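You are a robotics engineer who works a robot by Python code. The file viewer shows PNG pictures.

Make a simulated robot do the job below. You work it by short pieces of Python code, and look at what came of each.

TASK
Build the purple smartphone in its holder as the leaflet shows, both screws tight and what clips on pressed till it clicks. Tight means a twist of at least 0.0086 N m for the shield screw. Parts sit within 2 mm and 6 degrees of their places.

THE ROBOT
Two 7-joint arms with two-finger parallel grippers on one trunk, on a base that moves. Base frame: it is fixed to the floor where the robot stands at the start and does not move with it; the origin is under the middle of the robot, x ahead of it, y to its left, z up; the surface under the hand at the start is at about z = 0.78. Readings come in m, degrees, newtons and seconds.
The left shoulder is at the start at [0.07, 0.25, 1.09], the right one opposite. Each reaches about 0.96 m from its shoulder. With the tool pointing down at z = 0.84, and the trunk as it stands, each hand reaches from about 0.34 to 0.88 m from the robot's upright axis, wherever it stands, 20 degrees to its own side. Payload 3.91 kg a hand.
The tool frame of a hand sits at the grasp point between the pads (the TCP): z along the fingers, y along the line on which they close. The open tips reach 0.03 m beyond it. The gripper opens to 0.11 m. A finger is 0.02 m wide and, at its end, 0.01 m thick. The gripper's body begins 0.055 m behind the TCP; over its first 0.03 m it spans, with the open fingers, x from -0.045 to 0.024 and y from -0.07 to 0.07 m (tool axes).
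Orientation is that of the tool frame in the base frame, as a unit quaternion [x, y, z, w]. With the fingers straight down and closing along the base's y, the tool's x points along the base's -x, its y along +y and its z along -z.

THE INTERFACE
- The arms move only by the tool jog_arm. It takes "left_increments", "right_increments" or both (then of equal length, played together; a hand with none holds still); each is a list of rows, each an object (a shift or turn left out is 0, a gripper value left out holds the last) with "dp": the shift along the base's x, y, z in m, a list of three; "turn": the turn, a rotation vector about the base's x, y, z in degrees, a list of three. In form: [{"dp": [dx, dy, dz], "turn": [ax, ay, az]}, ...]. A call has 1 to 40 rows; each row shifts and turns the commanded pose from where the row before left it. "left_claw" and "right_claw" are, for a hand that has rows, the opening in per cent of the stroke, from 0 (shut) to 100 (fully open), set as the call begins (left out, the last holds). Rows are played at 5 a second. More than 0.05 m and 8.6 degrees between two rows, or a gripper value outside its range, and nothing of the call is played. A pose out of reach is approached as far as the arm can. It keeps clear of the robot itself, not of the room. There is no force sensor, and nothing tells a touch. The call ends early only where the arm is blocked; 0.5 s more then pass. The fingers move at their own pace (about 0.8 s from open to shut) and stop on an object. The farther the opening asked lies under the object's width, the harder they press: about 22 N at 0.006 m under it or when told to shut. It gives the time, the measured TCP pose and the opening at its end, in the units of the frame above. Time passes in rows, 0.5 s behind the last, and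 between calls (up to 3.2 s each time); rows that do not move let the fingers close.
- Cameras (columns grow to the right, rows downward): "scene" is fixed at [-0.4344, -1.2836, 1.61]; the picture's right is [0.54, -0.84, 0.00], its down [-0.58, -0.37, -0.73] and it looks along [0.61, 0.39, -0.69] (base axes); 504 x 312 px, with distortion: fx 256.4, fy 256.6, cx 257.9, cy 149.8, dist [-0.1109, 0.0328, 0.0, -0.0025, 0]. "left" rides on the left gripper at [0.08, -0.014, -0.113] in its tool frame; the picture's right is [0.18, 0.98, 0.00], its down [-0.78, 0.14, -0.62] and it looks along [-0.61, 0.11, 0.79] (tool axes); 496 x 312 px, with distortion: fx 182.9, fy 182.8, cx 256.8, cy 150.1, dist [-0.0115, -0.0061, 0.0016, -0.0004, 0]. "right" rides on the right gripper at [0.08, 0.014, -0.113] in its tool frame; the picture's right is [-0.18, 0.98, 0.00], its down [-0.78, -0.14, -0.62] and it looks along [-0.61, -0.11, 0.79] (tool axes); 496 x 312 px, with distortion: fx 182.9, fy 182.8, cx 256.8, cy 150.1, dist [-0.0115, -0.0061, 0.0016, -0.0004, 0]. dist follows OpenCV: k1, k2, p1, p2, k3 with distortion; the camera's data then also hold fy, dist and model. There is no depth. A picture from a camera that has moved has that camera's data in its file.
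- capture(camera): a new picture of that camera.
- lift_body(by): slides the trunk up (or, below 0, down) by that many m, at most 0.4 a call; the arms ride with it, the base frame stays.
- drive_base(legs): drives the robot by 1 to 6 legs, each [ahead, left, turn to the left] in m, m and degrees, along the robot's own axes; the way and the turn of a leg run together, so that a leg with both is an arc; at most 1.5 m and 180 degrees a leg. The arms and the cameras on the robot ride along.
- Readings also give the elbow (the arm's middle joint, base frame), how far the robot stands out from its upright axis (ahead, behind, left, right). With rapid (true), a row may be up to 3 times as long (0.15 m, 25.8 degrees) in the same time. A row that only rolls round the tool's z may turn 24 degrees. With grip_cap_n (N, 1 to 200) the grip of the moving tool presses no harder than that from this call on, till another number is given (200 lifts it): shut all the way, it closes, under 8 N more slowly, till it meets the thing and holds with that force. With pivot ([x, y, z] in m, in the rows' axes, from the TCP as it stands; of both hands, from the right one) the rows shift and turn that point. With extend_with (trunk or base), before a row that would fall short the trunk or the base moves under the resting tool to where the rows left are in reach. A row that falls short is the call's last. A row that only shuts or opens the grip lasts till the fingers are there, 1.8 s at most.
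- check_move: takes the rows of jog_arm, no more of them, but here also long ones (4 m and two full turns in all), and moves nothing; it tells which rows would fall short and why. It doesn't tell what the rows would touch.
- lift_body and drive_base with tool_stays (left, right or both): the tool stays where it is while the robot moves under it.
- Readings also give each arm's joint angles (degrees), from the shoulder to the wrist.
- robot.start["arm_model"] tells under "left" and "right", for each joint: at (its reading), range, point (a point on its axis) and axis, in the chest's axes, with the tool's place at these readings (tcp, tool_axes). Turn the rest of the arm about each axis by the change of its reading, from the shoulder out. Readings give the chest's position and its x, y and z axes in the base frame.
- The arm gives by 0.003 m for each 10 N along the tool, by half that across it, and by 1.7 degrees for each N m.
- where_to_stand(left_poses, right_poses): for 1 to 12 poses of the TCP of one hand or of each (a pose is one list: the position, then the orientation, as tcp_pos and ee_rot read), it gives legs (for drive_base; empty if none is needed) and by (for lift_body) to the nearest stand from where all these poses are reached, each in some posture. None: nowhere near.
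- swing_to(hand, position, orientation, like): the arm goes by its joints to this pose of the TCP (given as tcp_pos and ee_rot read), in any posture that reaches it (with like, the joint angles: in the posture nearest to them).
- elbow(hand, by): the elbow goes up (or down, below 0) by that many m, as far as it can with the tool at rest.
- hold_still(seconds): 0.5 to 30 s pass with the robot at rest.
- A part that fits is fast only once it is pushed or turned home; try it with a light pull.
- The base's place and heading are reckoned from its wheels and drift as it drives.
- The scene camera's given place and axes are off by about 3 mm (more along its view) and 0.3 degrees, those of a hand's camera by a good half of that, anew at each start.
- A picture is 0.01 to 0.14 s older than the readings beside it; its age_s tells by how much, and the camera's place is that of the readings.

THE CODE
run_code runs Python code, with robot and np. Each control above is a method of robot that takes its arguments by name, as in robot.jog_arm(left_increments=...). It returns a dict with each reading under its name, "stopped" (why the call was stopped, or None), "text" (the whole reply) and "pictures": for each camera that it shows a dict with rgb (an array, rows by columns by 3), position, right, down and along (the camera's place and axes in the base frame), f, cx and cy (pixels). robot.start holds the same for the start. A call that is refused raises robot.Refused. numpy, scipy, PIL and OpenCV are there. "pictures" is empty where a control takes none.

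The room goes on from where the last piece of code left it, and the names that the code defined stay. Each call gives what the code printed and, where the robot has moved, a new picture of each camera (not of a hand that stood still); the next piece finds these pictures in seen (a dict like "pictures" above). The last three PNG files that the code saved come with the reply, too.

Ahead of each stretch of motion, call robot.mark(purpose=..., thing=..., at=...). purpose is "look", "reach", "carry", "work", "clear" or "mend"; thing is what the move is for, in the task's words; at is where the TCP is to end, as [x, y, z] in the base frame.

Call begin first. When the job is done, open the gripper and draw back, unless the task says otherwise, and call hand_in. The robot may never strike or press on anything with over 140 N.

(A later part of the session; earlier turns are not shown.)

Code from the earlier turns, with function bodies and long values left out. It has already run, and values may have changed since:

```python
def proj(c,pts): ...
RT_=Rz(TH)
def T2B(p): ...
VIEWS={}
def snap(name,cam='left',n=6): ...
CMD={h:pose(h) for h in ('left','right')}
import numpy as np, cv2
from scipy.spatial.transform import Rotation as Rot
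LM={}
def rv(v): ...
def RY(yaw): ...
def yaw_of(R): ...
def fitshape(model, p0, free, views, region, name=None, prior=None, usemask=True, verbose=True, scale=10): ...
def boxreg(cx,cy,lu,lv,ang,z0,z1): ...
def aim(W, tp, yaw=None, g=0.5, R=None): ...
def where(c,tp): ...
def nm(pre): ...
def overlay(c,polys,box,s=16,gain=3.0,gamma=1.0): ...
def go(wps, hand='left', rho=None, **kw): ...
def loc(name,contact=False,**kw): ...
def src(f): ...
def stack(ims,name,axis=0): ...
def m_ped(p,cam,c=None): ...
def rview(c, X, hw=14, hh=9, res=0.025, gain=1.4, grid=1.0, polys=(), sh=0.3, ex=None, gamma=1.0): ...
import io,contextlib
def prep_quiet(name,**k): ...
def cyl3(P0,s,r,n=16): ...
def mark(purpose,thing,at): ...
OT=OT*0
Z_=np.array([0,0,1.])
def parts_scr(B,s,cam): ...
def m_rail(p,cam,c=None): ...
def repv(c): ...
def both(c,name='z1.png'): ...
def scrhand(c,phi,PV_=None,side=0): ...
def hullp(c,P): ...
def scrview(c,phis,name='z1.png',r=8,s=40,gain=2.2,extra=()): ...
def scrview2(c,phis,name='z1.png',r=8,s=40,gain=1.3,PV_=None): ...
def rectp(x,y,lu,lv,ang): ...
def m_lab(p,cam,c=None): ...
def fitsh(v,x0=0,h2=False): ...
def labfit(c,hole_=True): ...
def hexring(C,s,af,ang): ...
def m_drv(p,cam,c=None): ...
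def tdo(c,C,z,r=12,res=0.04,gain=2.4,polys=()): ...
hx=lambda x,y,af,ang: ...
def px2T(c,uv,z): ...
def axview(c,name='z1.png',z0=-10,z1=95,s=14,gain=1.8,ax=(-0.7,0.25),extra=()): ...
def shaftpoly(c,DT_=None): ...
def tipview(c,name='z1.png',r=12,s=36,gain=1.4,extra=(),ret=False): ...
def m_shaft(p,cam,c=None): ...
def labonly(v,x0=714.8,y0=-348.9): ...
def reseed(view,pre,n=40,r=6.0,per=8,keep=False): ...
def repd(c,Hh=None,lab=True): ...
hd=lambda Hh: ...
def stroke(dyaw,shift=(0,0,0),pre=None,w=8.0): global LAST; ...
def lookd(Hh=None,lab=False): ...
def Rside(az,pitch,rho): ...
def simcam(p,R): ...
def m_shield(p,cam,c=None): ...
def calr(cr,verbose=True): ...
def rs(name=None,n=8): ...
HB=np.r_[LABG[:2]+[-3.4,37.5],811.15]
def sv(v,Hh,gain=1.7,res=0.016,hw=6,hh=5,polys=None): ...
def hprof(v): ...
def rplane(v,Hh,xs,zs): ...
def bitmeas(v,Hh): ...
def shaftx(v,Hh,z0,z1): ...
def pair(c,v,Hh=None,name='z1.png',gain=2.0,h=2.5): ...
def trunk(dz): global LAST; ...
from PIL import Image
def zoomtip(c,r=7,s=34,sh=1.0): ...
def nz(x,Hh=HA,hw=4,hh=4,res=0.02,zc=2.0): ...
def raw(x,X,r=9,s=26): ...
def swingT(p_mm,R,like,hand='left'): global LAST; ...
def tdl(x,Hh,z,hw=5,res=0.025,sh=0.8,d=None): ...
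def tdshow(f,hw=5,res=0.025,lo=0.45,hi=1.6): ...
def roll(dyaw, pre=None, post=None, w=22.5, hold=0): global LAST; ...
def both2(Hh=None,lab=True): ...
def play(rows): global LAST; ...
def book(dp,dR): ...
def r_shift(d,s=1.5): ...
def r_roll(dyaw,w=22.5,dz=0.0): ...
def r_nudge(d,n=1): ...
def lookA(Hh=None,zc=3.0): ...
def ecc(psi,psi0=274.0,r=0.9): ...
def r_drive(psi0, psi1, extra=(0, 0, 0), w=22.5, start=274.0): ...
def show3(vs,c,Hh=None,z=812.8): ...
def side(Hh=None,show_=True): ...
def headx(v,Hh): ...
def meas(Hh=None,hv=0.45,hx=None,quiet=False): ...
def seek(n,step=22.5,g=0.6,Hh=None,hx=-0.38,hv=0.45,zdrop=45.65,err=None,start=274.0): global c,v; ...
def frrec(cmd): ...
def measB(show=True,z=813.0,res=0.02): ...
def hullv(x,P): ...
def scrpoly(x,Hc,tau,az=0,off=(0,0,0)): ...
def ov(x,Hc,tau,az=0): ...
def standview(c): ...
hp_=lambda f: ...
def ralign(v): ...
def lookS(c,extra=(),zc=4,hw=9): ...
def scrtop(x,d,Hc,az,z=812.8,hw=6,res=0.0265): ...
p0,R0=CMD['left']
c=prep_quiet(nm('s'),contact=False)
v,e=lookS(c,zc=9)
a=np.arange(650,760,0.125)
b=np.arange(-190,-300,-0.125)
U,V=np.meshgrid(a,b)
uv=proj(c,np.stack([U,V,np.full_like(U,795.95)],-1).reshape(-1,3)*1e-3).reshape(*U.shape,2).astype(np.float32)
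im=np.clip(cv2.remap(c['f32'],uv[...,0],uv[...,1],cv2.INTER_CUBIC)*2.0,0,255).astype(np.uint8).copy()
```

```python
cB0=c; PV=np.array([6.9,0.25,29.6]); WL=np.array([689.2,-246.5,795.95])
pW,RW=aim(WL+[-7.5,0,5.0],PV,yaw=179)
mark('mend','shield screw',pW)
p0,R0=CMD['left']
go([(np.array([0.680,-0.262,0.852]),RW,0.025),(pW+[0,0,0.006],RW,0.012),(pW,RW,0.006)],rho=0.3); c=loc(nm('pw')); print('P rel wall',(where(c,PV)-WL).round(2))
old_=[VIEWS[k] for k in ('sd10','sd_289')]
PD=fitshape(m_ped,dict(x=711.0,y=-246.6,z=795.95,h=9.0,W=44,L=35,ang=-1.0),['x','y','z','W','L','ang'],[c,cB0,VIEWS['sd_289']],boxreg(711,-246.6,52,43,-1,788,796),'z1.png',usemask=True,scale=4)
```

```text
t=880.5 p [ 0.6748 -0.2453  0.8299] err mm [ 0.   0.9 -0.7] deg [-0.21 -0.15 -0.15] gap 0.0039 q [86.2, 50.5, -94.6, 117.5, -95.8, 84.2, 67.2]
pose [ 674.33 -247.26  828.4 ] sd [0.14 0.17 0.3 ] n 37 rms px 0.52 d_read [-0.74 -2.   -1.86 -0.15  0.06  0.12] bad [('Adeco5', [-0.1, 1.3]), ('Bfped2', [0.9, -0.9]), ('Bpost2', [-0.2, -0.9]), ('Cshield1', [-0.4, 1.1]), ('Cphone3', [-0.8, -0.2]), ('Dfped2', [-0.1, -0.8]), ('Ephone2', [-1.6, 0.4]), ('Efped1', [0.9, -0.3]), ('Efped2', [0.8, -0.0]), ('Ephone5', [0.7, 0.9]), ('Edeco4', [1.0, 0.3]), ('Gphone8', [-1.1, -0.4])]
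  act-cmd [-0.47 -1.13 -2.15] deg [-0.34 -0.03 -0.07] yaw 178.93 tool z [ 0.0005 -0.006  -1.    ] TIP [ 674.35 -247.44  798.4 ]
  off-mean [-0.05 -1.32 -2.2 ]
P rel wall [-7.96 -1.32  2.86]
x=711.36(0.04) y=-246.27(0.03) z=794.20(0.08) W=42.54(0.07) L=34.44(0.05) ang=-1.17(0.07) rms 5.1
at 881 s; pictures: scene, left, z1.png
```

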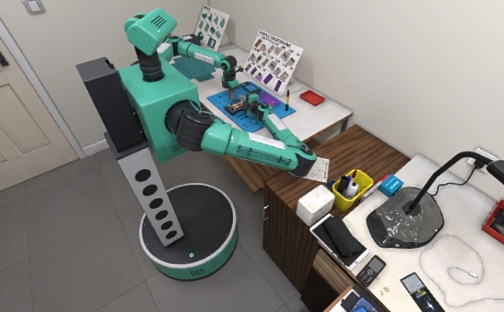

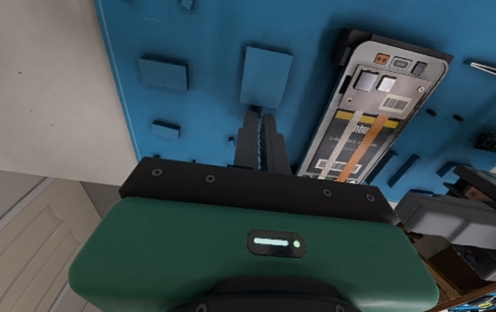

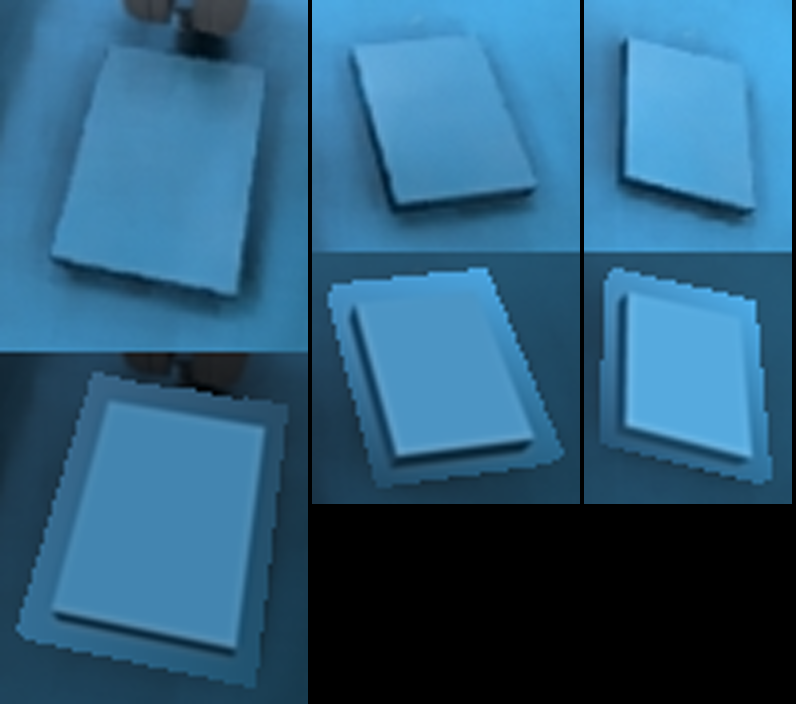

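```python
WL=np.array([690.1,-246.5,794.25])
def lookW(c,phis=(70,35,0)):
    with contextlib.redirect_stdout(io.StringIO()): q=fitshape(m_ped,dict(PD),['x','y'],[c],boxreg(715,-246.3,46,43,-1,788,795),None,usemask=True,verbose=False)
    dW=np.array([q['x']-PD['x'],q['y']-PD['y'],0]); P=where(c,PV)-WL-dW; print('   P rel wall',P.round(2),'ped shift',dW[:2].round(2),'reading z %.2f'%(c['tcp'][2]*1e3-29.6-795.95),'gap',c['gap'])
    uv=proj(c,where(c,PV+[1,0,1])*1e-3).round().astype(int).ravel(); r=8; box=(uv[0]-r,uv[1]-r,uv[0]+r,uv[1]+r)
    wall=[(np.array([WL+dW+[0,-8,0],WL+dW+[0,8,0]]),(255,255,0))]; ims=[overlay(c,[],box,s=28,gain=2.4,gamma=0.8)]
    for ph in phis: ims.append(overlay(c,[(hullp(c,P_),(255,0,0)) for P_,k in parts_scr(*scrhand(c,ph),c['position']*1e3) if k in('sk','side')]+wall,box,s=28,gain=2.4,gamma=0.8))
    stack(ims,'z1.png',axis=1); return P
P=lookW(c)
p0,R0=CMD['left']; go([(p0+np.array([2.8,0.6,-4.0])*1e-3,None,0.003),(p0+np.array([3.2,0.6,-7.3])*1e-3,None,0.002)],quiet=True); c=prep_quiet(nm('pw'),contact=True); P=lookW(c)
```

```text
P rel wall [-8.71 -1.23  4.56] ped shift [-0.15 -0.09] reading z 4.35 gap 0.0039
   P rel wall [-5.51 -0.52 -2.8 ] ped shift [-0.2  -0.22] reading z -3.35 gap 0.004
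at 882 s; pictures: scene, left, z1.png
```

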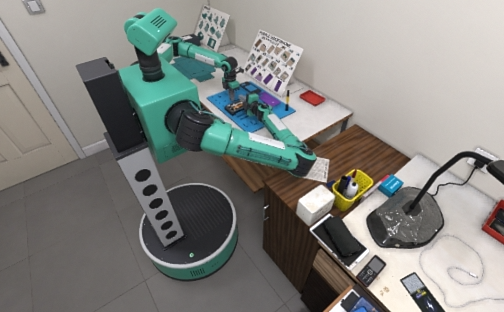

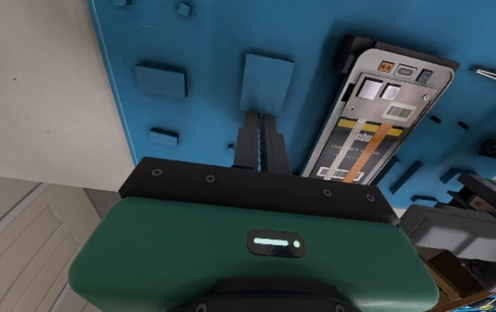

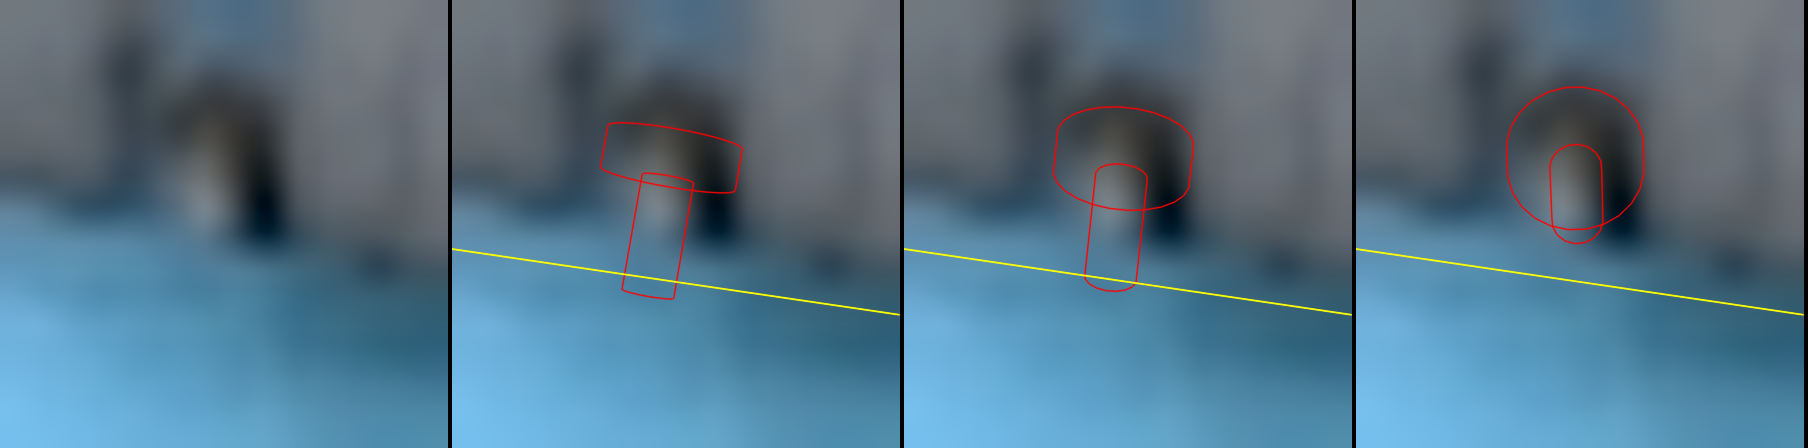

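```python
pws=[k for k in VIEWS if k.startswith('pw_')]; c1=VIEWS[pws[0]]; print(pws)
def prof(x,z,v0,v1):
    us=np.arange(682,696,0.1); vs_=np.arange(v0,v1,0.5); U,V=np.meshgrid(us,vs_); uv=proj(x,np.stack([U,V,np.full_like(U,z)],-1).reshape(-1,3)*1e-3).reshape(*U.shape,2).astype(np.float32)
    f=cv2.remap(x['f32'],uv[...,0],uv[...,1],cv2.INTER_CUBIC)[...,2].mean(0); g=np.gradient(cv2.GaussianBlur(f[None],(0,0),3)[0]); return us,f,g
for x in (c1,c):
    for v0,v1 in ((-262,-256),(-256,-250),(-250,-244),(-244,-238),(-238,-231)):
        us,f,g=prof(x,794.25,v0,v1); m=(us>686)&(us<693); print(v0,v1,'edge u %.2f'%us[m][np.abs(g[m]).argmax()],'slope %.2f'%g[m][np.abs(g[m]).argmax()],end=' | ')
    print()
ims=[]
for x in (cB0,c1):
    uv=proj(x,where(x,PV+[1,0,1])*1e-3).round().astype(int).ravel(); r=9; box=(uv[0]-r,uv[1]-r,uv[0]+r,uv[1]+r)
    row=[overlay(x,[],box,s=25,gain=2.4,gamma=0.8)]
    for pv,ph in (([6.9,0.25,29.6],70),([6.1,0.25,29.6],70),([6.5,0.25,29.6],50)):
        row.append(overlay(x,[(hullp(x,P_),(255,0,0)) for P_,k in parts_scr(*scrhand(x,ph,np.array(pv)),x['position']*1e3) if k in('sk','side')]+[(np.array([where(x,[9.25,2.3,31.2]),where(x,[9.25,6,31.2])]),(255,255,0)),(np.array([where(x,[9.25,-1.8,31.2]),where(x,[9.25,-6,31.2])]),(255,255,0))],box,s=25,gain=2.4,gamma=0.8))
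    ims.append(np.hstack([np.array(a) for a in row]))
Image.fromarray(np.vstack(ims)).save('z1.png')
```

```text
['pw_483', 'pw_484']
-262 -256 edge u 688.60 slope 1.39 | -256 -250 edge u 688.70 slope 1.09 | -250 -244 edge u 688.90 slope 2.75 | -244 -238 edge u 688.80 slope 3.00 | -238 -231 edge u 688.80 slope 1.53 | 
-262 -256 edge u 688.30 slope 1.48 | -256 -250 edge u 688.50 slope 2.07 | -250 -244 edge u 688.70 slope 1.59 | -244 -238 edge u 692.10 slope 0.88 | -238 -231 edge u 688.80 slope 1.16 |
at 882 s; pictures: z1.png
```

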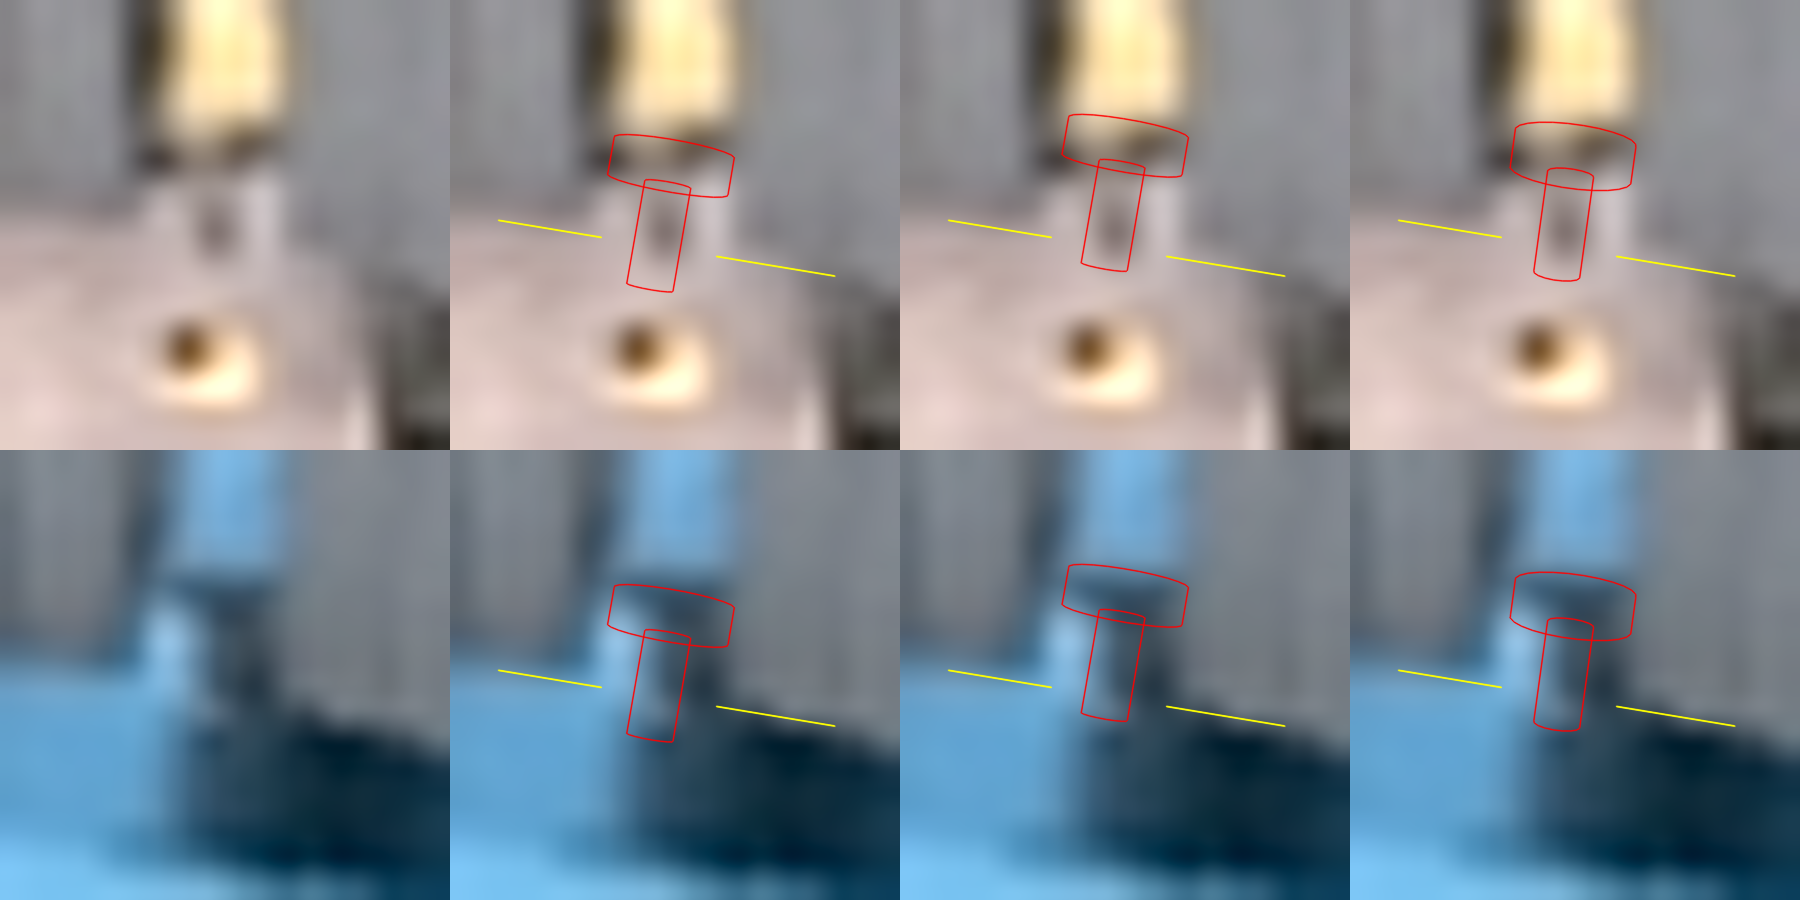

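```python
PV=np.array([6.3,0.25,29.6]); WL=np.array([688.95,-246.5,794.25])
p0,R0=CMD['left']; go([(p0+np.array([1.2,0,0])*1e-3,None,0.0006),(p0+np.array([1.7,0,2.4])*1e-3,None,0.0007),(p0+np.array([1.8,0,4.3])*1e-3,None,0.0007)],quiet=True); c=prep_quiet(nm('pw'),contact=True); P=lookW(c,(70,45,25)); print((c['p']-p0)*1e3)
```

```text
P rel wall [-3.03 -0.03  1.61] ped shift [-0.15 -0.1 ] reading z 1.25 gap 0.0039
[1.9348741  0.68225769 4.40030979]
at 884 s; pictures: scene, left, z1.png
```

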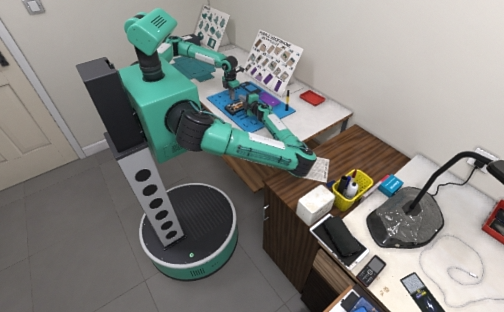

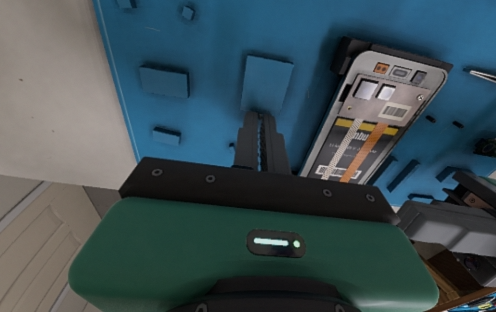

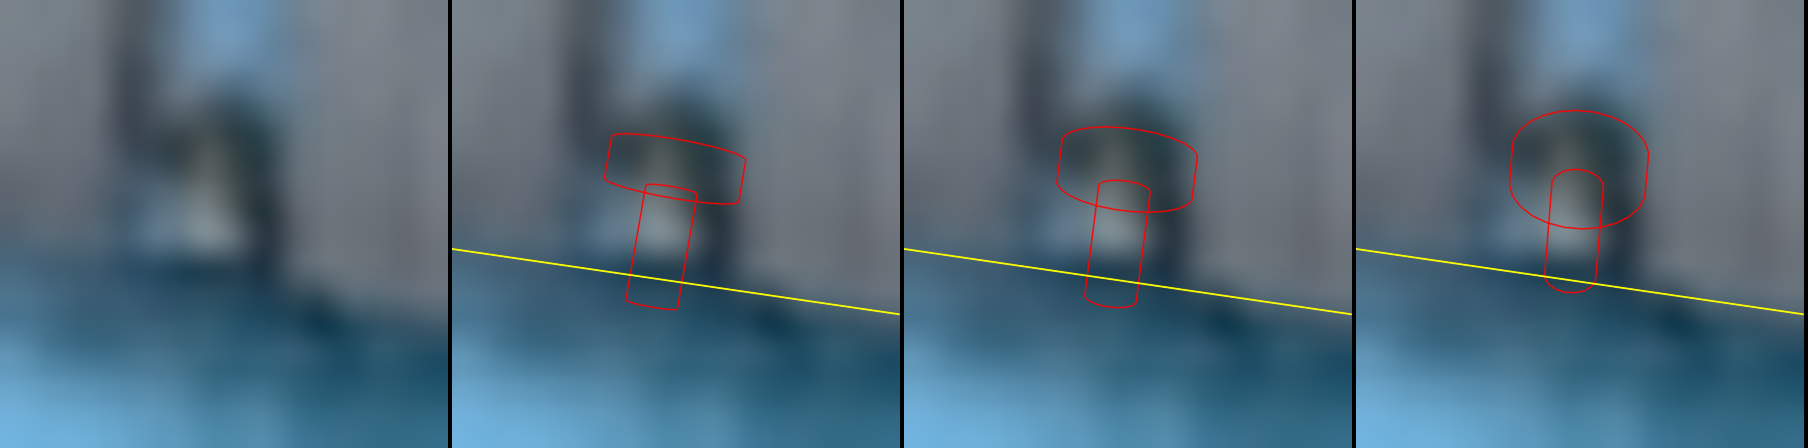

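```python
p0,R0=CMD['left']; go([(p0+np.array([0.2,0,0.7])*1e-3,None,0.0005),(p0+np.array([1.7,0,0.8])*1e-3,None,0.0004)],quiet=True); c=prep_quiet(nm('pw'),contact=True); P=lookW(c,(25,10,-5)); print((c['p']-p0)*1e3)
```

```text
P rel wall [-1.64 -0.99  2.96] ped shift [-0.09  0.  ] reading z 1.65 gap 0.0039
[ 1.45770446 -0.87861041  1.3512632 ]
at 885 s; pictures: scene, z1.png
```

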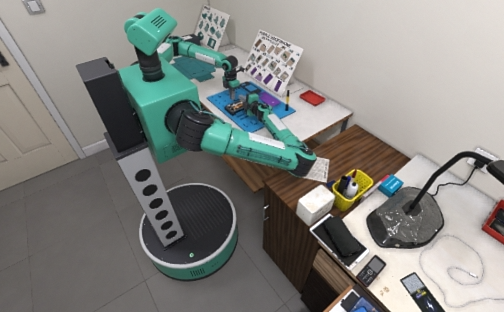

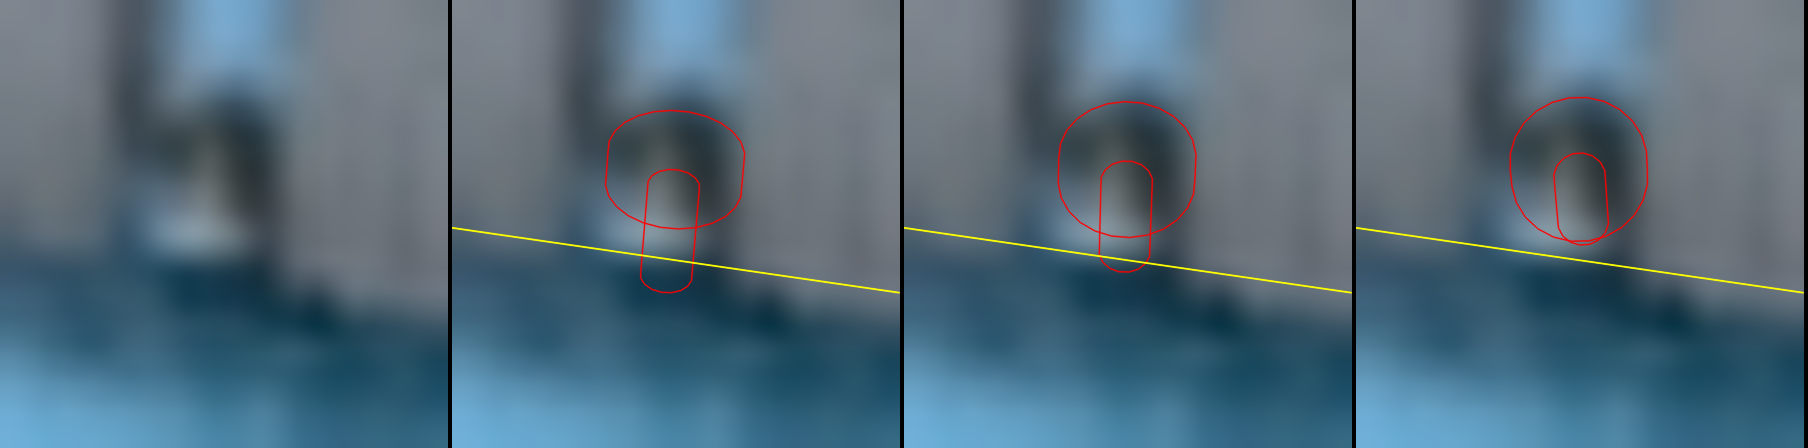

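```python
p0,R0=CMD['left']; pB,RB_=aim(HB+[0,0,14.5],PV,yaw=185)
mark('carry','shield screw',pB-[0,0,0.012])
go([(p0+np.array([-1.8,0,0.8])*1e-3,None,0.002),(p0+np.array([-2,-2,14])*1e-3,None,0.012),(np.array([0.690,-0.275,0.857]),RB_,0.025),(pB,RB_,0.015)],quiet=True); c=loc(nm('s'))
def sideS(c,v,tau,pv=None,zc=None,gain=1.15,hw=7,hh=5,res=0.016):
    pv=PV if pv is None else pv; Pw=where(c,pv)-np.r_[c['d'],0]; X=np.r_[HB[:2],Pw[2]-2.0 if zc is None else HB[2]+zc]
    tl=[(np.array([where(c,[-10.7,y,31.2]),where(c,[9.25,y,31.2]),where(c,[9.25,y,24])])-np.r_[c['d'],0],(0,255,0)) for y in (2.3,12.4)]
    return np.hstack([rview(v,X,hw=hw,hh=hh,res=res,gain=gain,sh=1.4),rview(v,X,hw=hw,hh=hh,res=res,gain=gain,sh=1.4,polys=scrpoly(v,Pw,tau,yaw_of(c['R'])-180)+tl+[(cyl3(HB,Z_,1.25),(255,255,0))])])
v,e=lookS(c,zc=12); Image.fromarray(sideS(c,v,10)).save('z2.png')
```

```text
pose [ 706.27 -311.24  856.36] sd [0.14 0.11 0.33] n 47 rms px 0.35 d_read [-0.85 -2.24 -1.01  0.01  0.03  0.2 ] bad [('Cfped1', [1.2, -0.4]), ('Cphone3', [-1.2, -0.6]), ('Gshield1', [0.2, -0.9]), ('Gbatt7', [0.3, -1.1])]
  act-cmd [0.81 0.32 1.11] deg [0.35 0.15 0.31] yaw -174.69 tool z [-0.0027  0.0061 -1.    ] TIP [ 706.19 -311.06  826.36]
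  off-mean [ 0.61 -1.3  -0.49]
   pivot-hole [ 0.79  0.48 15.6 ] fingertips above shield 14.01 gap 0.0039 label [-0.07  0.05]
   reg [0.63 1.44] 0.98
at 887 s; pictures: scene, left, z1.png, z2.png
```

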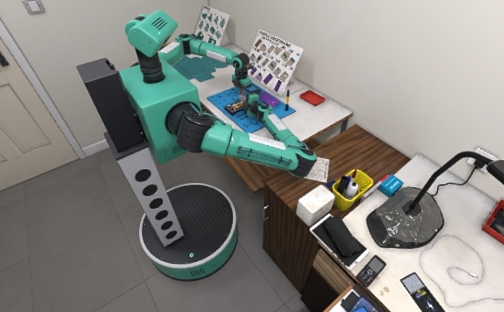

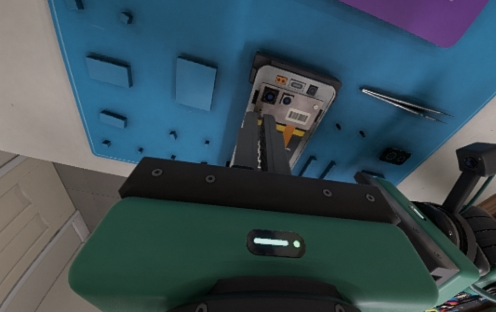

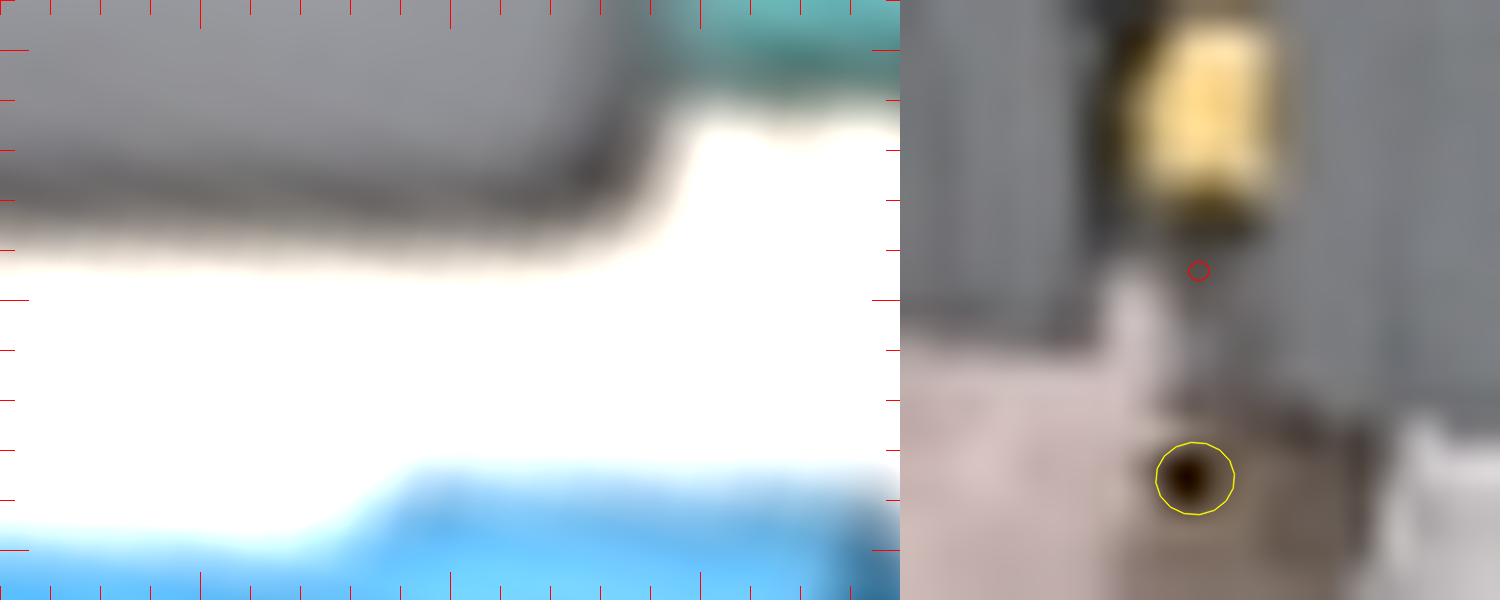

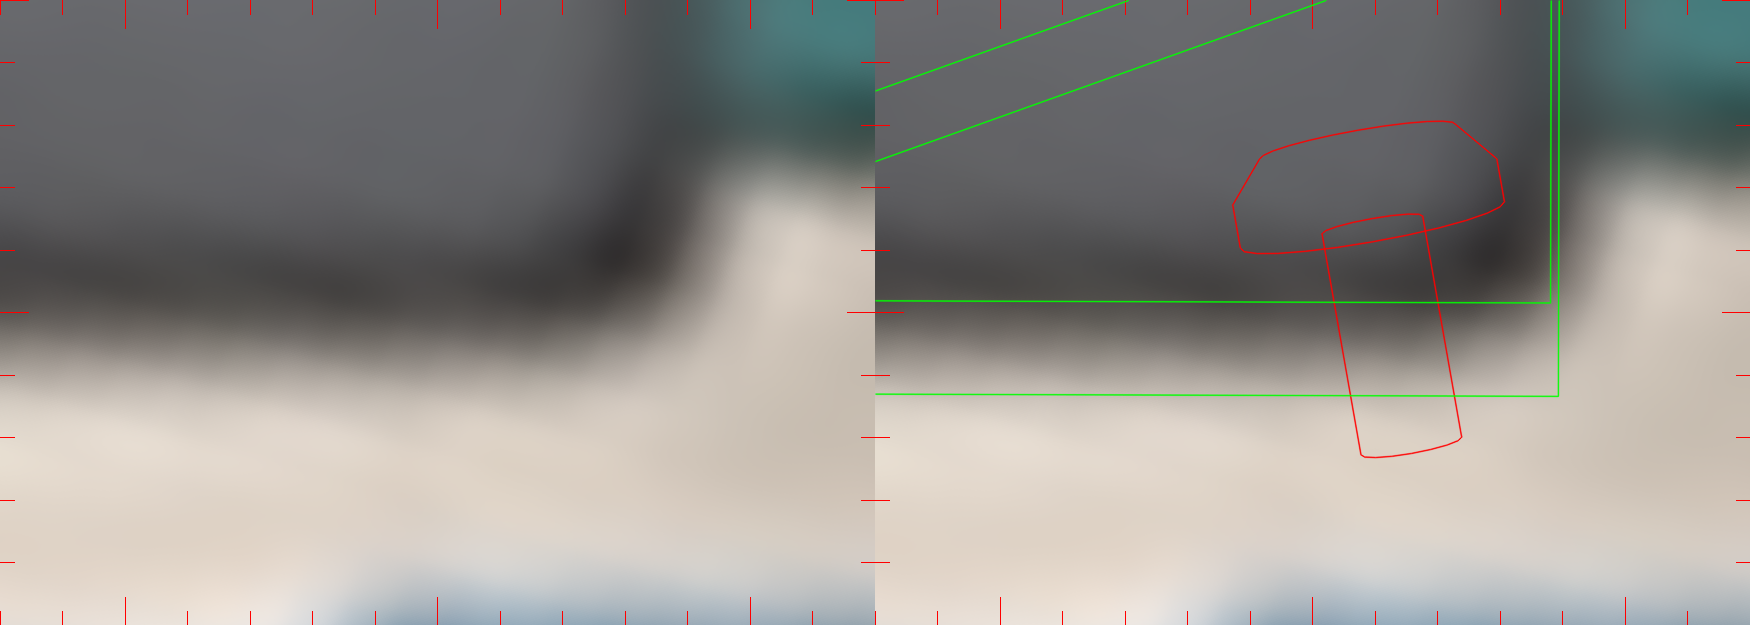

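```python
pL,RL_=aim(np.array([724.0,-392.0,873.0]),PV,yaw=182)
mark('look','shield screw',pL)
p0,R0=CMD['left']
wps=[(np.array([0.712,-0.335,0.900]),RL_,0.025),(pL,RL_,0.025)]
x=go(wps,check=True); go(wps,quiet=True); c=loc(nm('s')); c['d']=np.zeros(2)
v=rs(n=16); t_,q_=ralign(v); print(t_,q_)
def sideP(c,v,tau,pv=None,gain=1.3,hw=7,hh=5,res=0.016):
    pv=PV if pv is None else pv; Pw=where(c,pv); X=Pw-[0,0,1.5]
    tl=[(np.array([where(c,[-10.7,y,31.2]),where(c,[9.25,y,31.2]),where(c,[9.25,y,24]),where(c,[-10.7,y,24])]),(0,255,0)) for y in (2.3,-1.8)]
    return np.hstack([rview(v,X,hw=hw,hh=hh,res=res,gain=gain,sh=1.2),rview(v,X,hw=hw,hh=hh,res=res,gain=gain,sh=1.2,polys=scrpoly(v,Pw,tau,yaw_of(c['R'])-180)+tl)])
Image.fromarray(sideP(c,v,10)).save('z1.png')
```

```text
6 every row is in reach
pose [ 718.92 -392.67  902.11] sd [0.21 0.26 0.24] n 60 rms px 0.37 d_read [-0.89 -0.63 -0.63 -0.21 -0.12  0.18] bad [('Bphone4', [-1.4, -1.1]), ('Cphone3', [-0.7, -0.5]), ('Dphone2', [-0.5, -0.9]), ('Eshield3', [-0.5, 0.9]), ('Gphone1', [0.8, -0.6]), ('Gphone6', [0.3, -0.7]), ('Gphone8', [0.7, 0.5])]
  act-cmd [ 1.22 -0.7  -0.49] deg [-0.32 -0.23 -0.04] yaw -178.04 tool z [ 0.004  -0.0056 -1.    ] TIP [ 719.04 -392.84  872.11]
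  off-mean [ 1.73 -1.9  -0.98]
[0.07802615 0.08617372] 0.99256593
at 889 s; pictures: scene, left, z1.png
```

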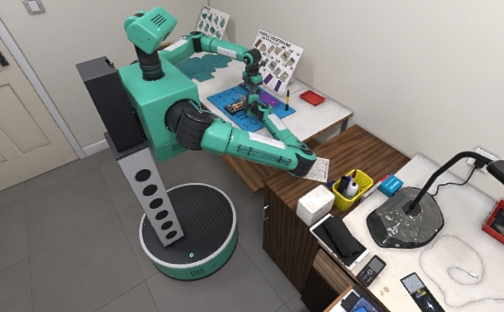

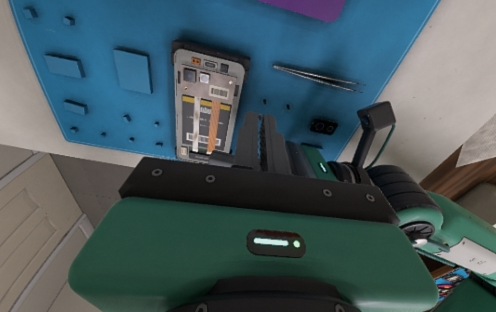

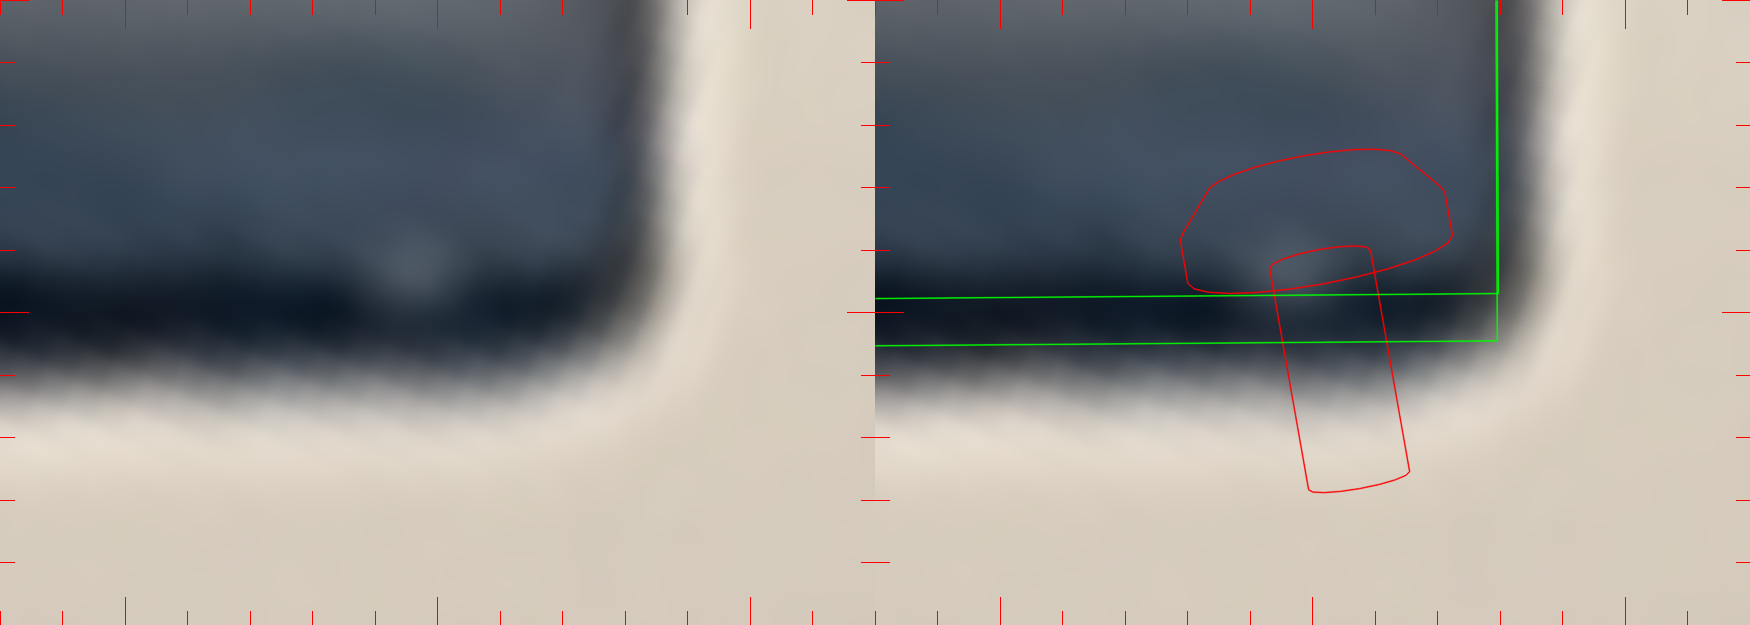

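```python
c2=snap(nm('top'),n=24); c2.update({k:c[k] for k in ('position','right','down','along','p','R')})
pws=[k for k in VIEWS if k.startswith('pw_')]; seq=[cB0]+[VIEWS[k] for k in pws]+[c2]
uv=proj(c,where(c,np.array([6.3,0.25,29.6]))*1e-3).round().astype(int).ravel(); r=8; box=(uv[0]-r,uv[1]-r,uv[0]+r,uv[1]+r)
ims=[np.array(overlay(x,[],box,s=20,gain=2.4,gamma=0.8)) for x in seq]
def ovh(x,pv,ph): return np.array(overlay(x,[(hullp(x,P_),(255,0,0)) for P_,k in parts_scr(*scrhand(x,ph,np.array(pv)),x['position']*1e3) if k in('sk','side')],box,s=20,gain=2.4,gamma=0.8))
row2=[ovh(c2,pv,ph) for pv,ph in (([6.3,0.25,29.6],10),([5.4,0.25,27.3],0),([6.6,0.25,27.4],-15),([5.0,0.25,29.6],85),([4.2,0.25,27.7],20),([7.3,0.25,27.8],-28))]
Image.fromarray(np.vstack([np.hstack(ims),np.hstack(row2)])).save('z1.png')
```

```text
at 889 s; pictures: z1.png
```

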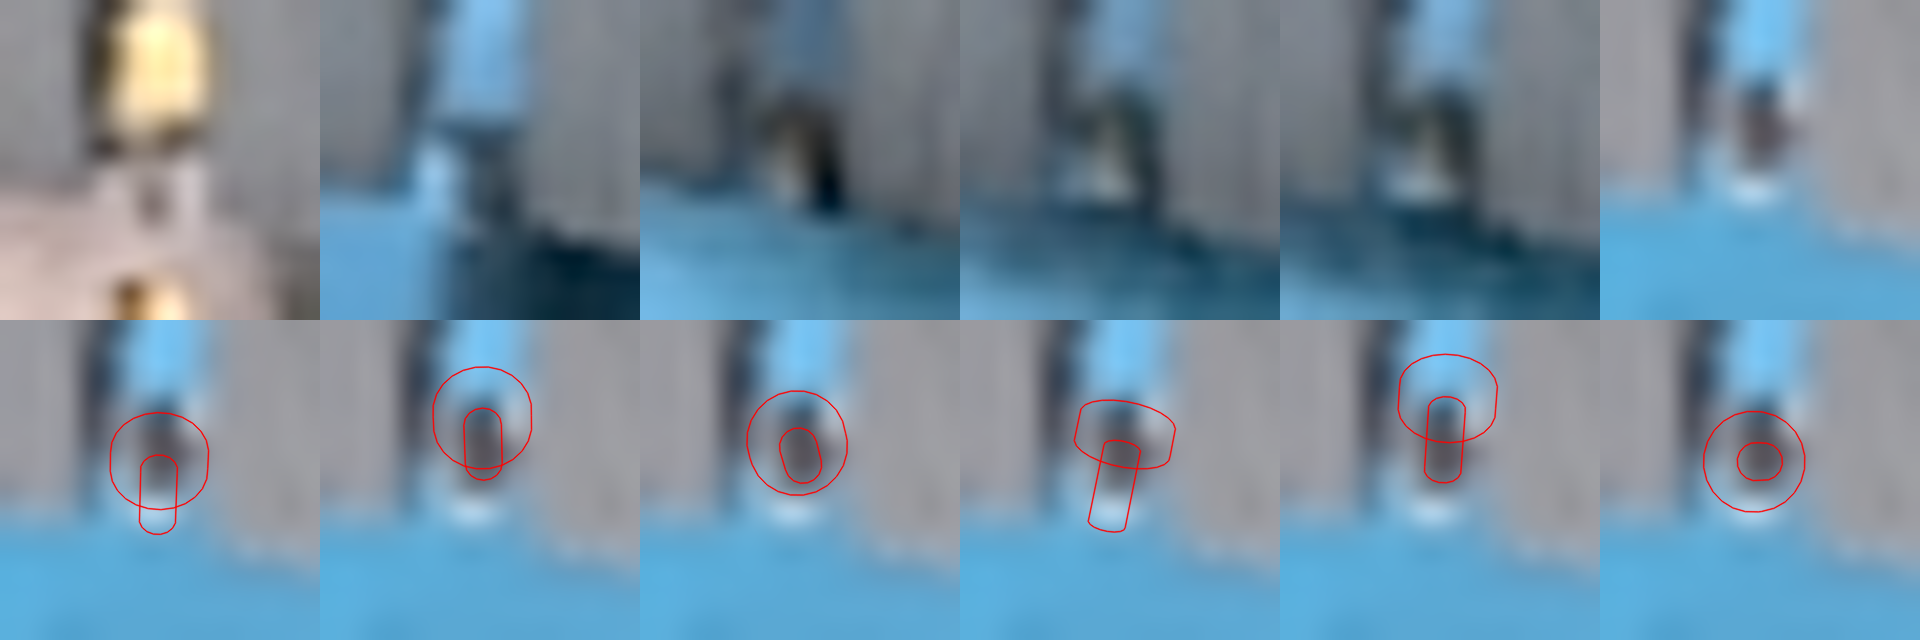

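```python
pL,RL_=aim(np.array([724.0,-400.0,872.0]),PV,yaw=97)
go([(pL,RL_,0.02)],quiet=True); c=loc(nm('s')); c['d']=np.zeros(2)
v=rs(n=24); t_,q_=ralign(v); print(t_,q_)
X=where(c,np.array([6.3,0.25,28.5])); a=rview(v,X,hw=6,hh=7,res=0.016,gain=2.0,sh=1.2); b=rview(v,X,hw=6,hh=7,res=0.016,gain=3.5,sh=1.2,gamma=0.8,polys=[(np.array([where(c,[9.25,y,31.2]),where(c,[9.25,y,22])]),(0,255,0)) for y in (2.3,-1.8)])
Image.fromarray(np.hstack([a,b])).save('z1.png'); vF=v; cF=c
```

```text
pose [ 722.88 -392.41  903.02] sd [0.21 0.19 0.19] n 31 rms px 0.39 d_read [ 0.94 -0.87 -0.36 -0.01 -0.05  0.19] bad [('Afped4', [-0.9, 0.2]), ('Adeco5', [0.4, 1.2]), ('Bshped2', [0.2, 1.1]), ('Cdeco4', [0.2, -0.9]), ('Edeco2', [-0.9, 0.6])]
  act-cmd [-0.6   1.3   1.42] deg [-0.22 -0.21 -0.05] yaw 96.95 tool z [ 0.0037 -0.0038 -1.    ] TIP [ 722.99 -392.53  873.02]
  off-mean [ 1.13 -0.4   0.45]
[0.07323327 0.02240704] 0.9958524
at 892 s; pictures: scene, left, z1.png
```

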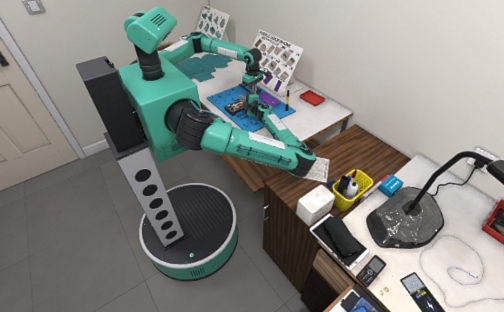

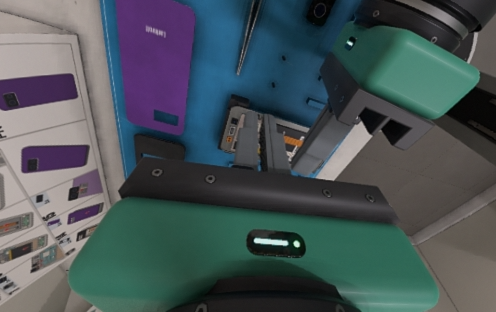

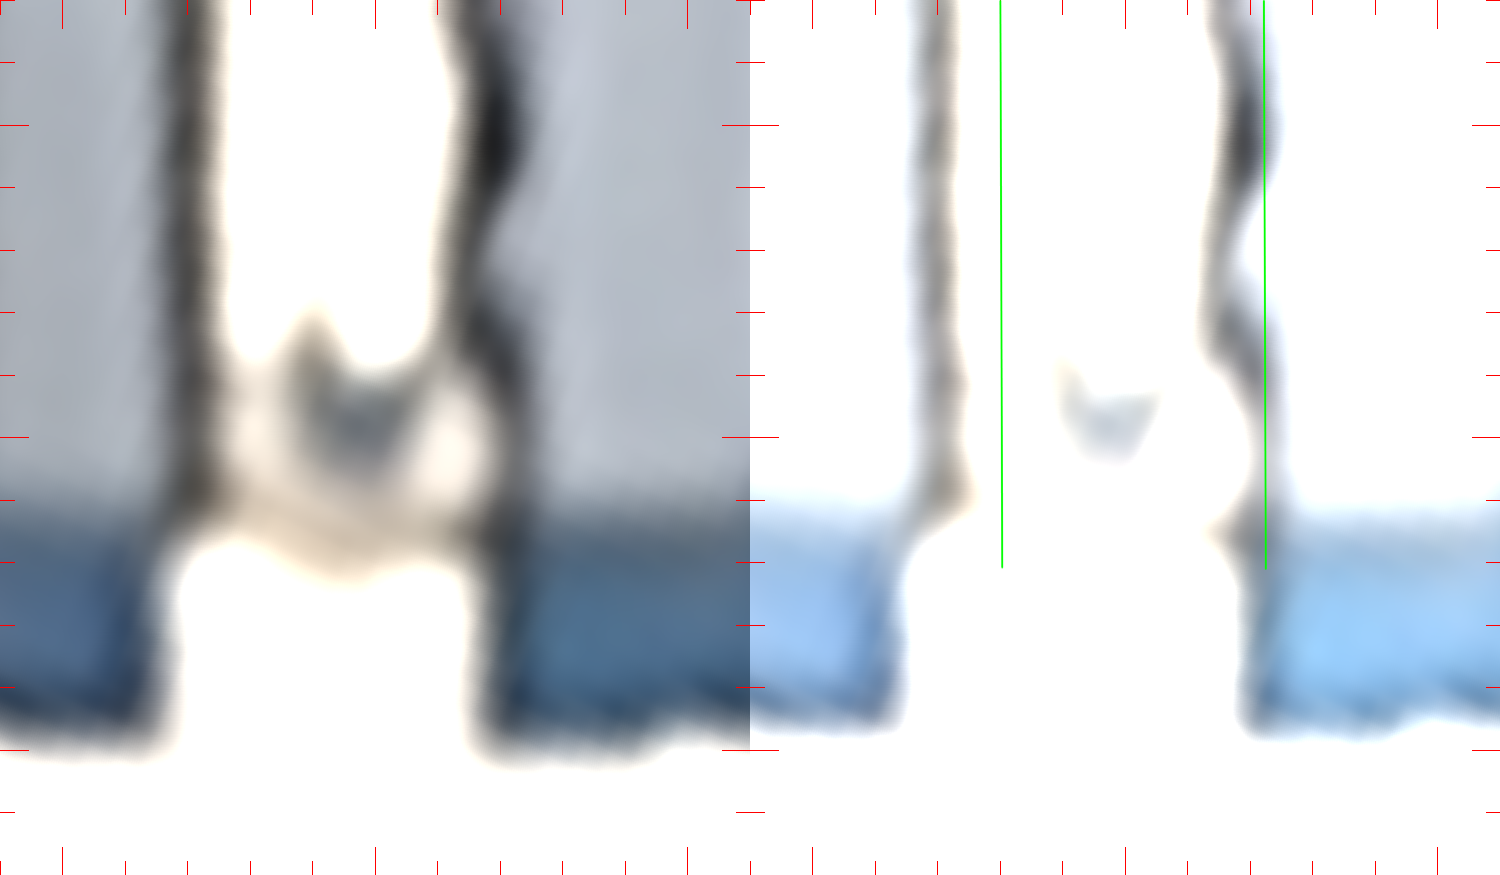

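```python
def fv(polys=(),gain=1.15): return rview(vF,X+[-0.6,0,0.6],hw=4,hh=5,res=0.0165,gain=gain,sh=1.2,polys=polys)
dreg=np.array([-0.55,0,0.65])
cand=[([5.7,0.25,29.6],110),([5.7,0.25,29.4],125),([7.3,0.25,27.8],-28)]
ims=[fv()]+[fv(scrpoly(vF,where(cF,np.array(pv))+dreg,ph,yaw_of(cF['R'])-180)+[(np.array([where(cF,[9.25,y,31.2]),where(cF,[9.25,y,22])])+dreg,(0,255,0)) for y in (2.3,-1.8)]) for pv,ph in cand]
Image.fromarray(np.hstack(ims)).save('z1.png')
```

```text
at 892 s; pictures: z1.png
```

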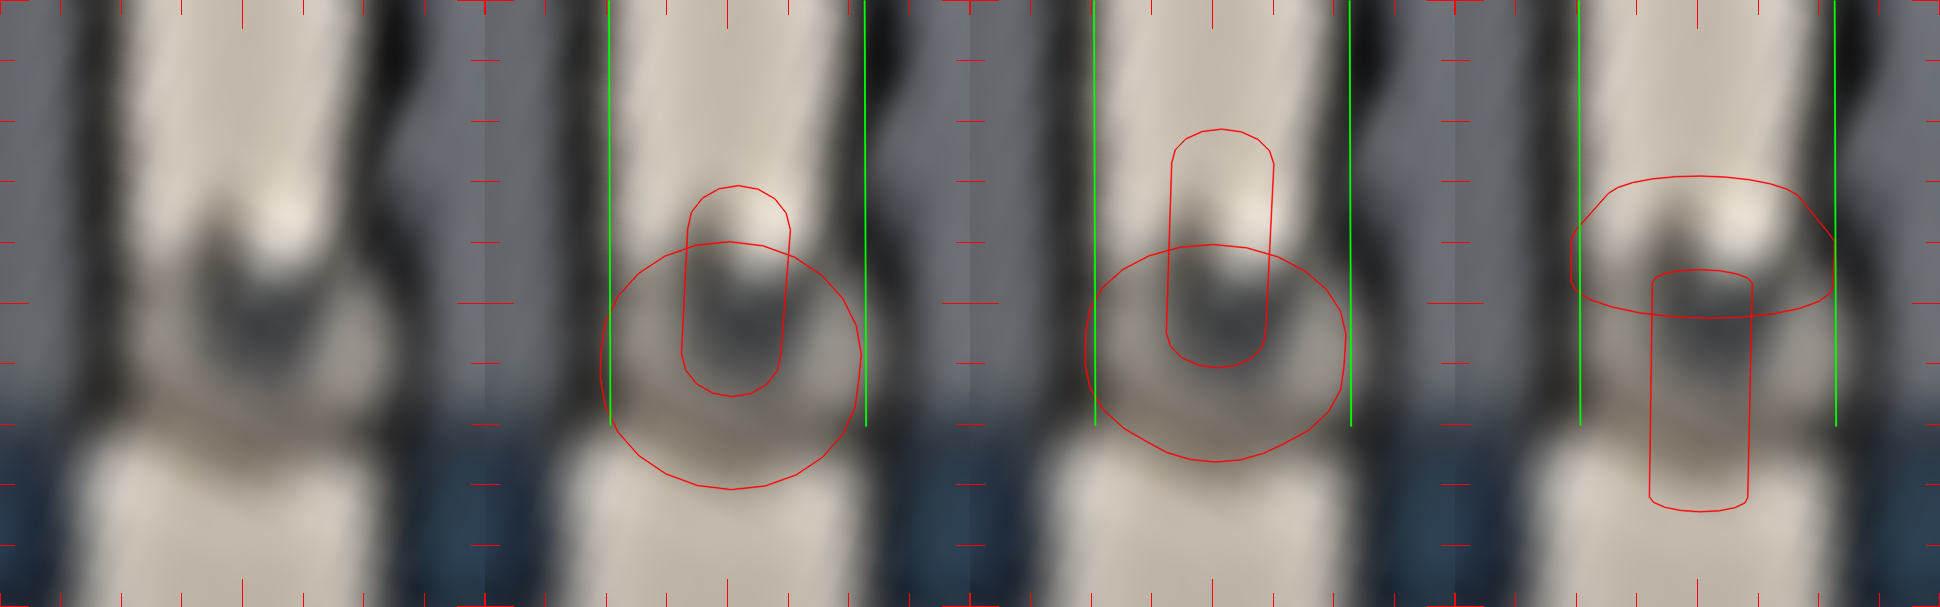

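```python
for k in [k for k in VIEWS if k.startswith('s_')][-8:]:
    x=VIEWS[k]; print(k,'loc z %.2f reading z %.2f'%(x['p'][2]*1e3,x['tcp'][2]*1e3),'yaw %.0f'%yaw_of(x['R']))
def Rlean(yaw,lean):
    # heel-down lean: the fingers point forward (toward the toe's azimuth) by this angle
    a=np.radians(yaw+180); f=np.array([np.cos(a),np.sin(a),0]); return rv(np.cross(-Z_,f)*lean)@RY(yaw)
PH_=np.array([-9.0,0.25,29.55])
for yaw in (97,115):
    Rk=Rlean(yaw,58); print(Rk.round(2)); SPOT=np.array([711,-248,798.2])
    pk=(SPOT-Rk@PH_)*1e-3; pd,Rd=aim(SPOT+[0,0,20],PV,yaw=yaw)
    go([(pd+[0,0,0.03],Rd,0.1),(pd,Rd,0.1),(pk+[0,0,0.02],Rk,0.04),(pk,Rk,0.04)],check=True)
    x=robot.where_to_stand(left_poses=[[float(a) for a in np.r_[T2B(pk+OT),Rot.from_matrix(RT_@Rk).as_quat()]]]); print(x['text'][:200])
```

```text
s_473 loc z 843.71 reading z 844.80 yaw 162
s_475 loc z 841.79 reading z 842.10 yaw 162
s_477 loc z 842.61 reading z 842.30 yaw 162
s_479 loc z 842.66 reading z 842.30 yaw 162
s_481 loc z 854.40 reading z 854.70 yaw 162
s_487 loc z 856.36 reading z 857.10 yaw -175
s_489 loc z 902.11 reading z 902.20 yaw -178
s_492 loc z 903.02 reading z 903.80 yaw 97
[[ 0.06 -0.99  0.1 ]
 [-0.53 -0.12 -0.84]
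 [ 0.85 -0.   -0.53]]
12 every row is in reach
legs: []
by: 0.0
[[ 0.22 -0.91  0.36]
 [-0.48 -0.42 -0.77]
 [ 0.85 -0.   -0.53]]
13 every row is in reach
legs: []
by: 0.0
at 892 s; pictures: scene
```

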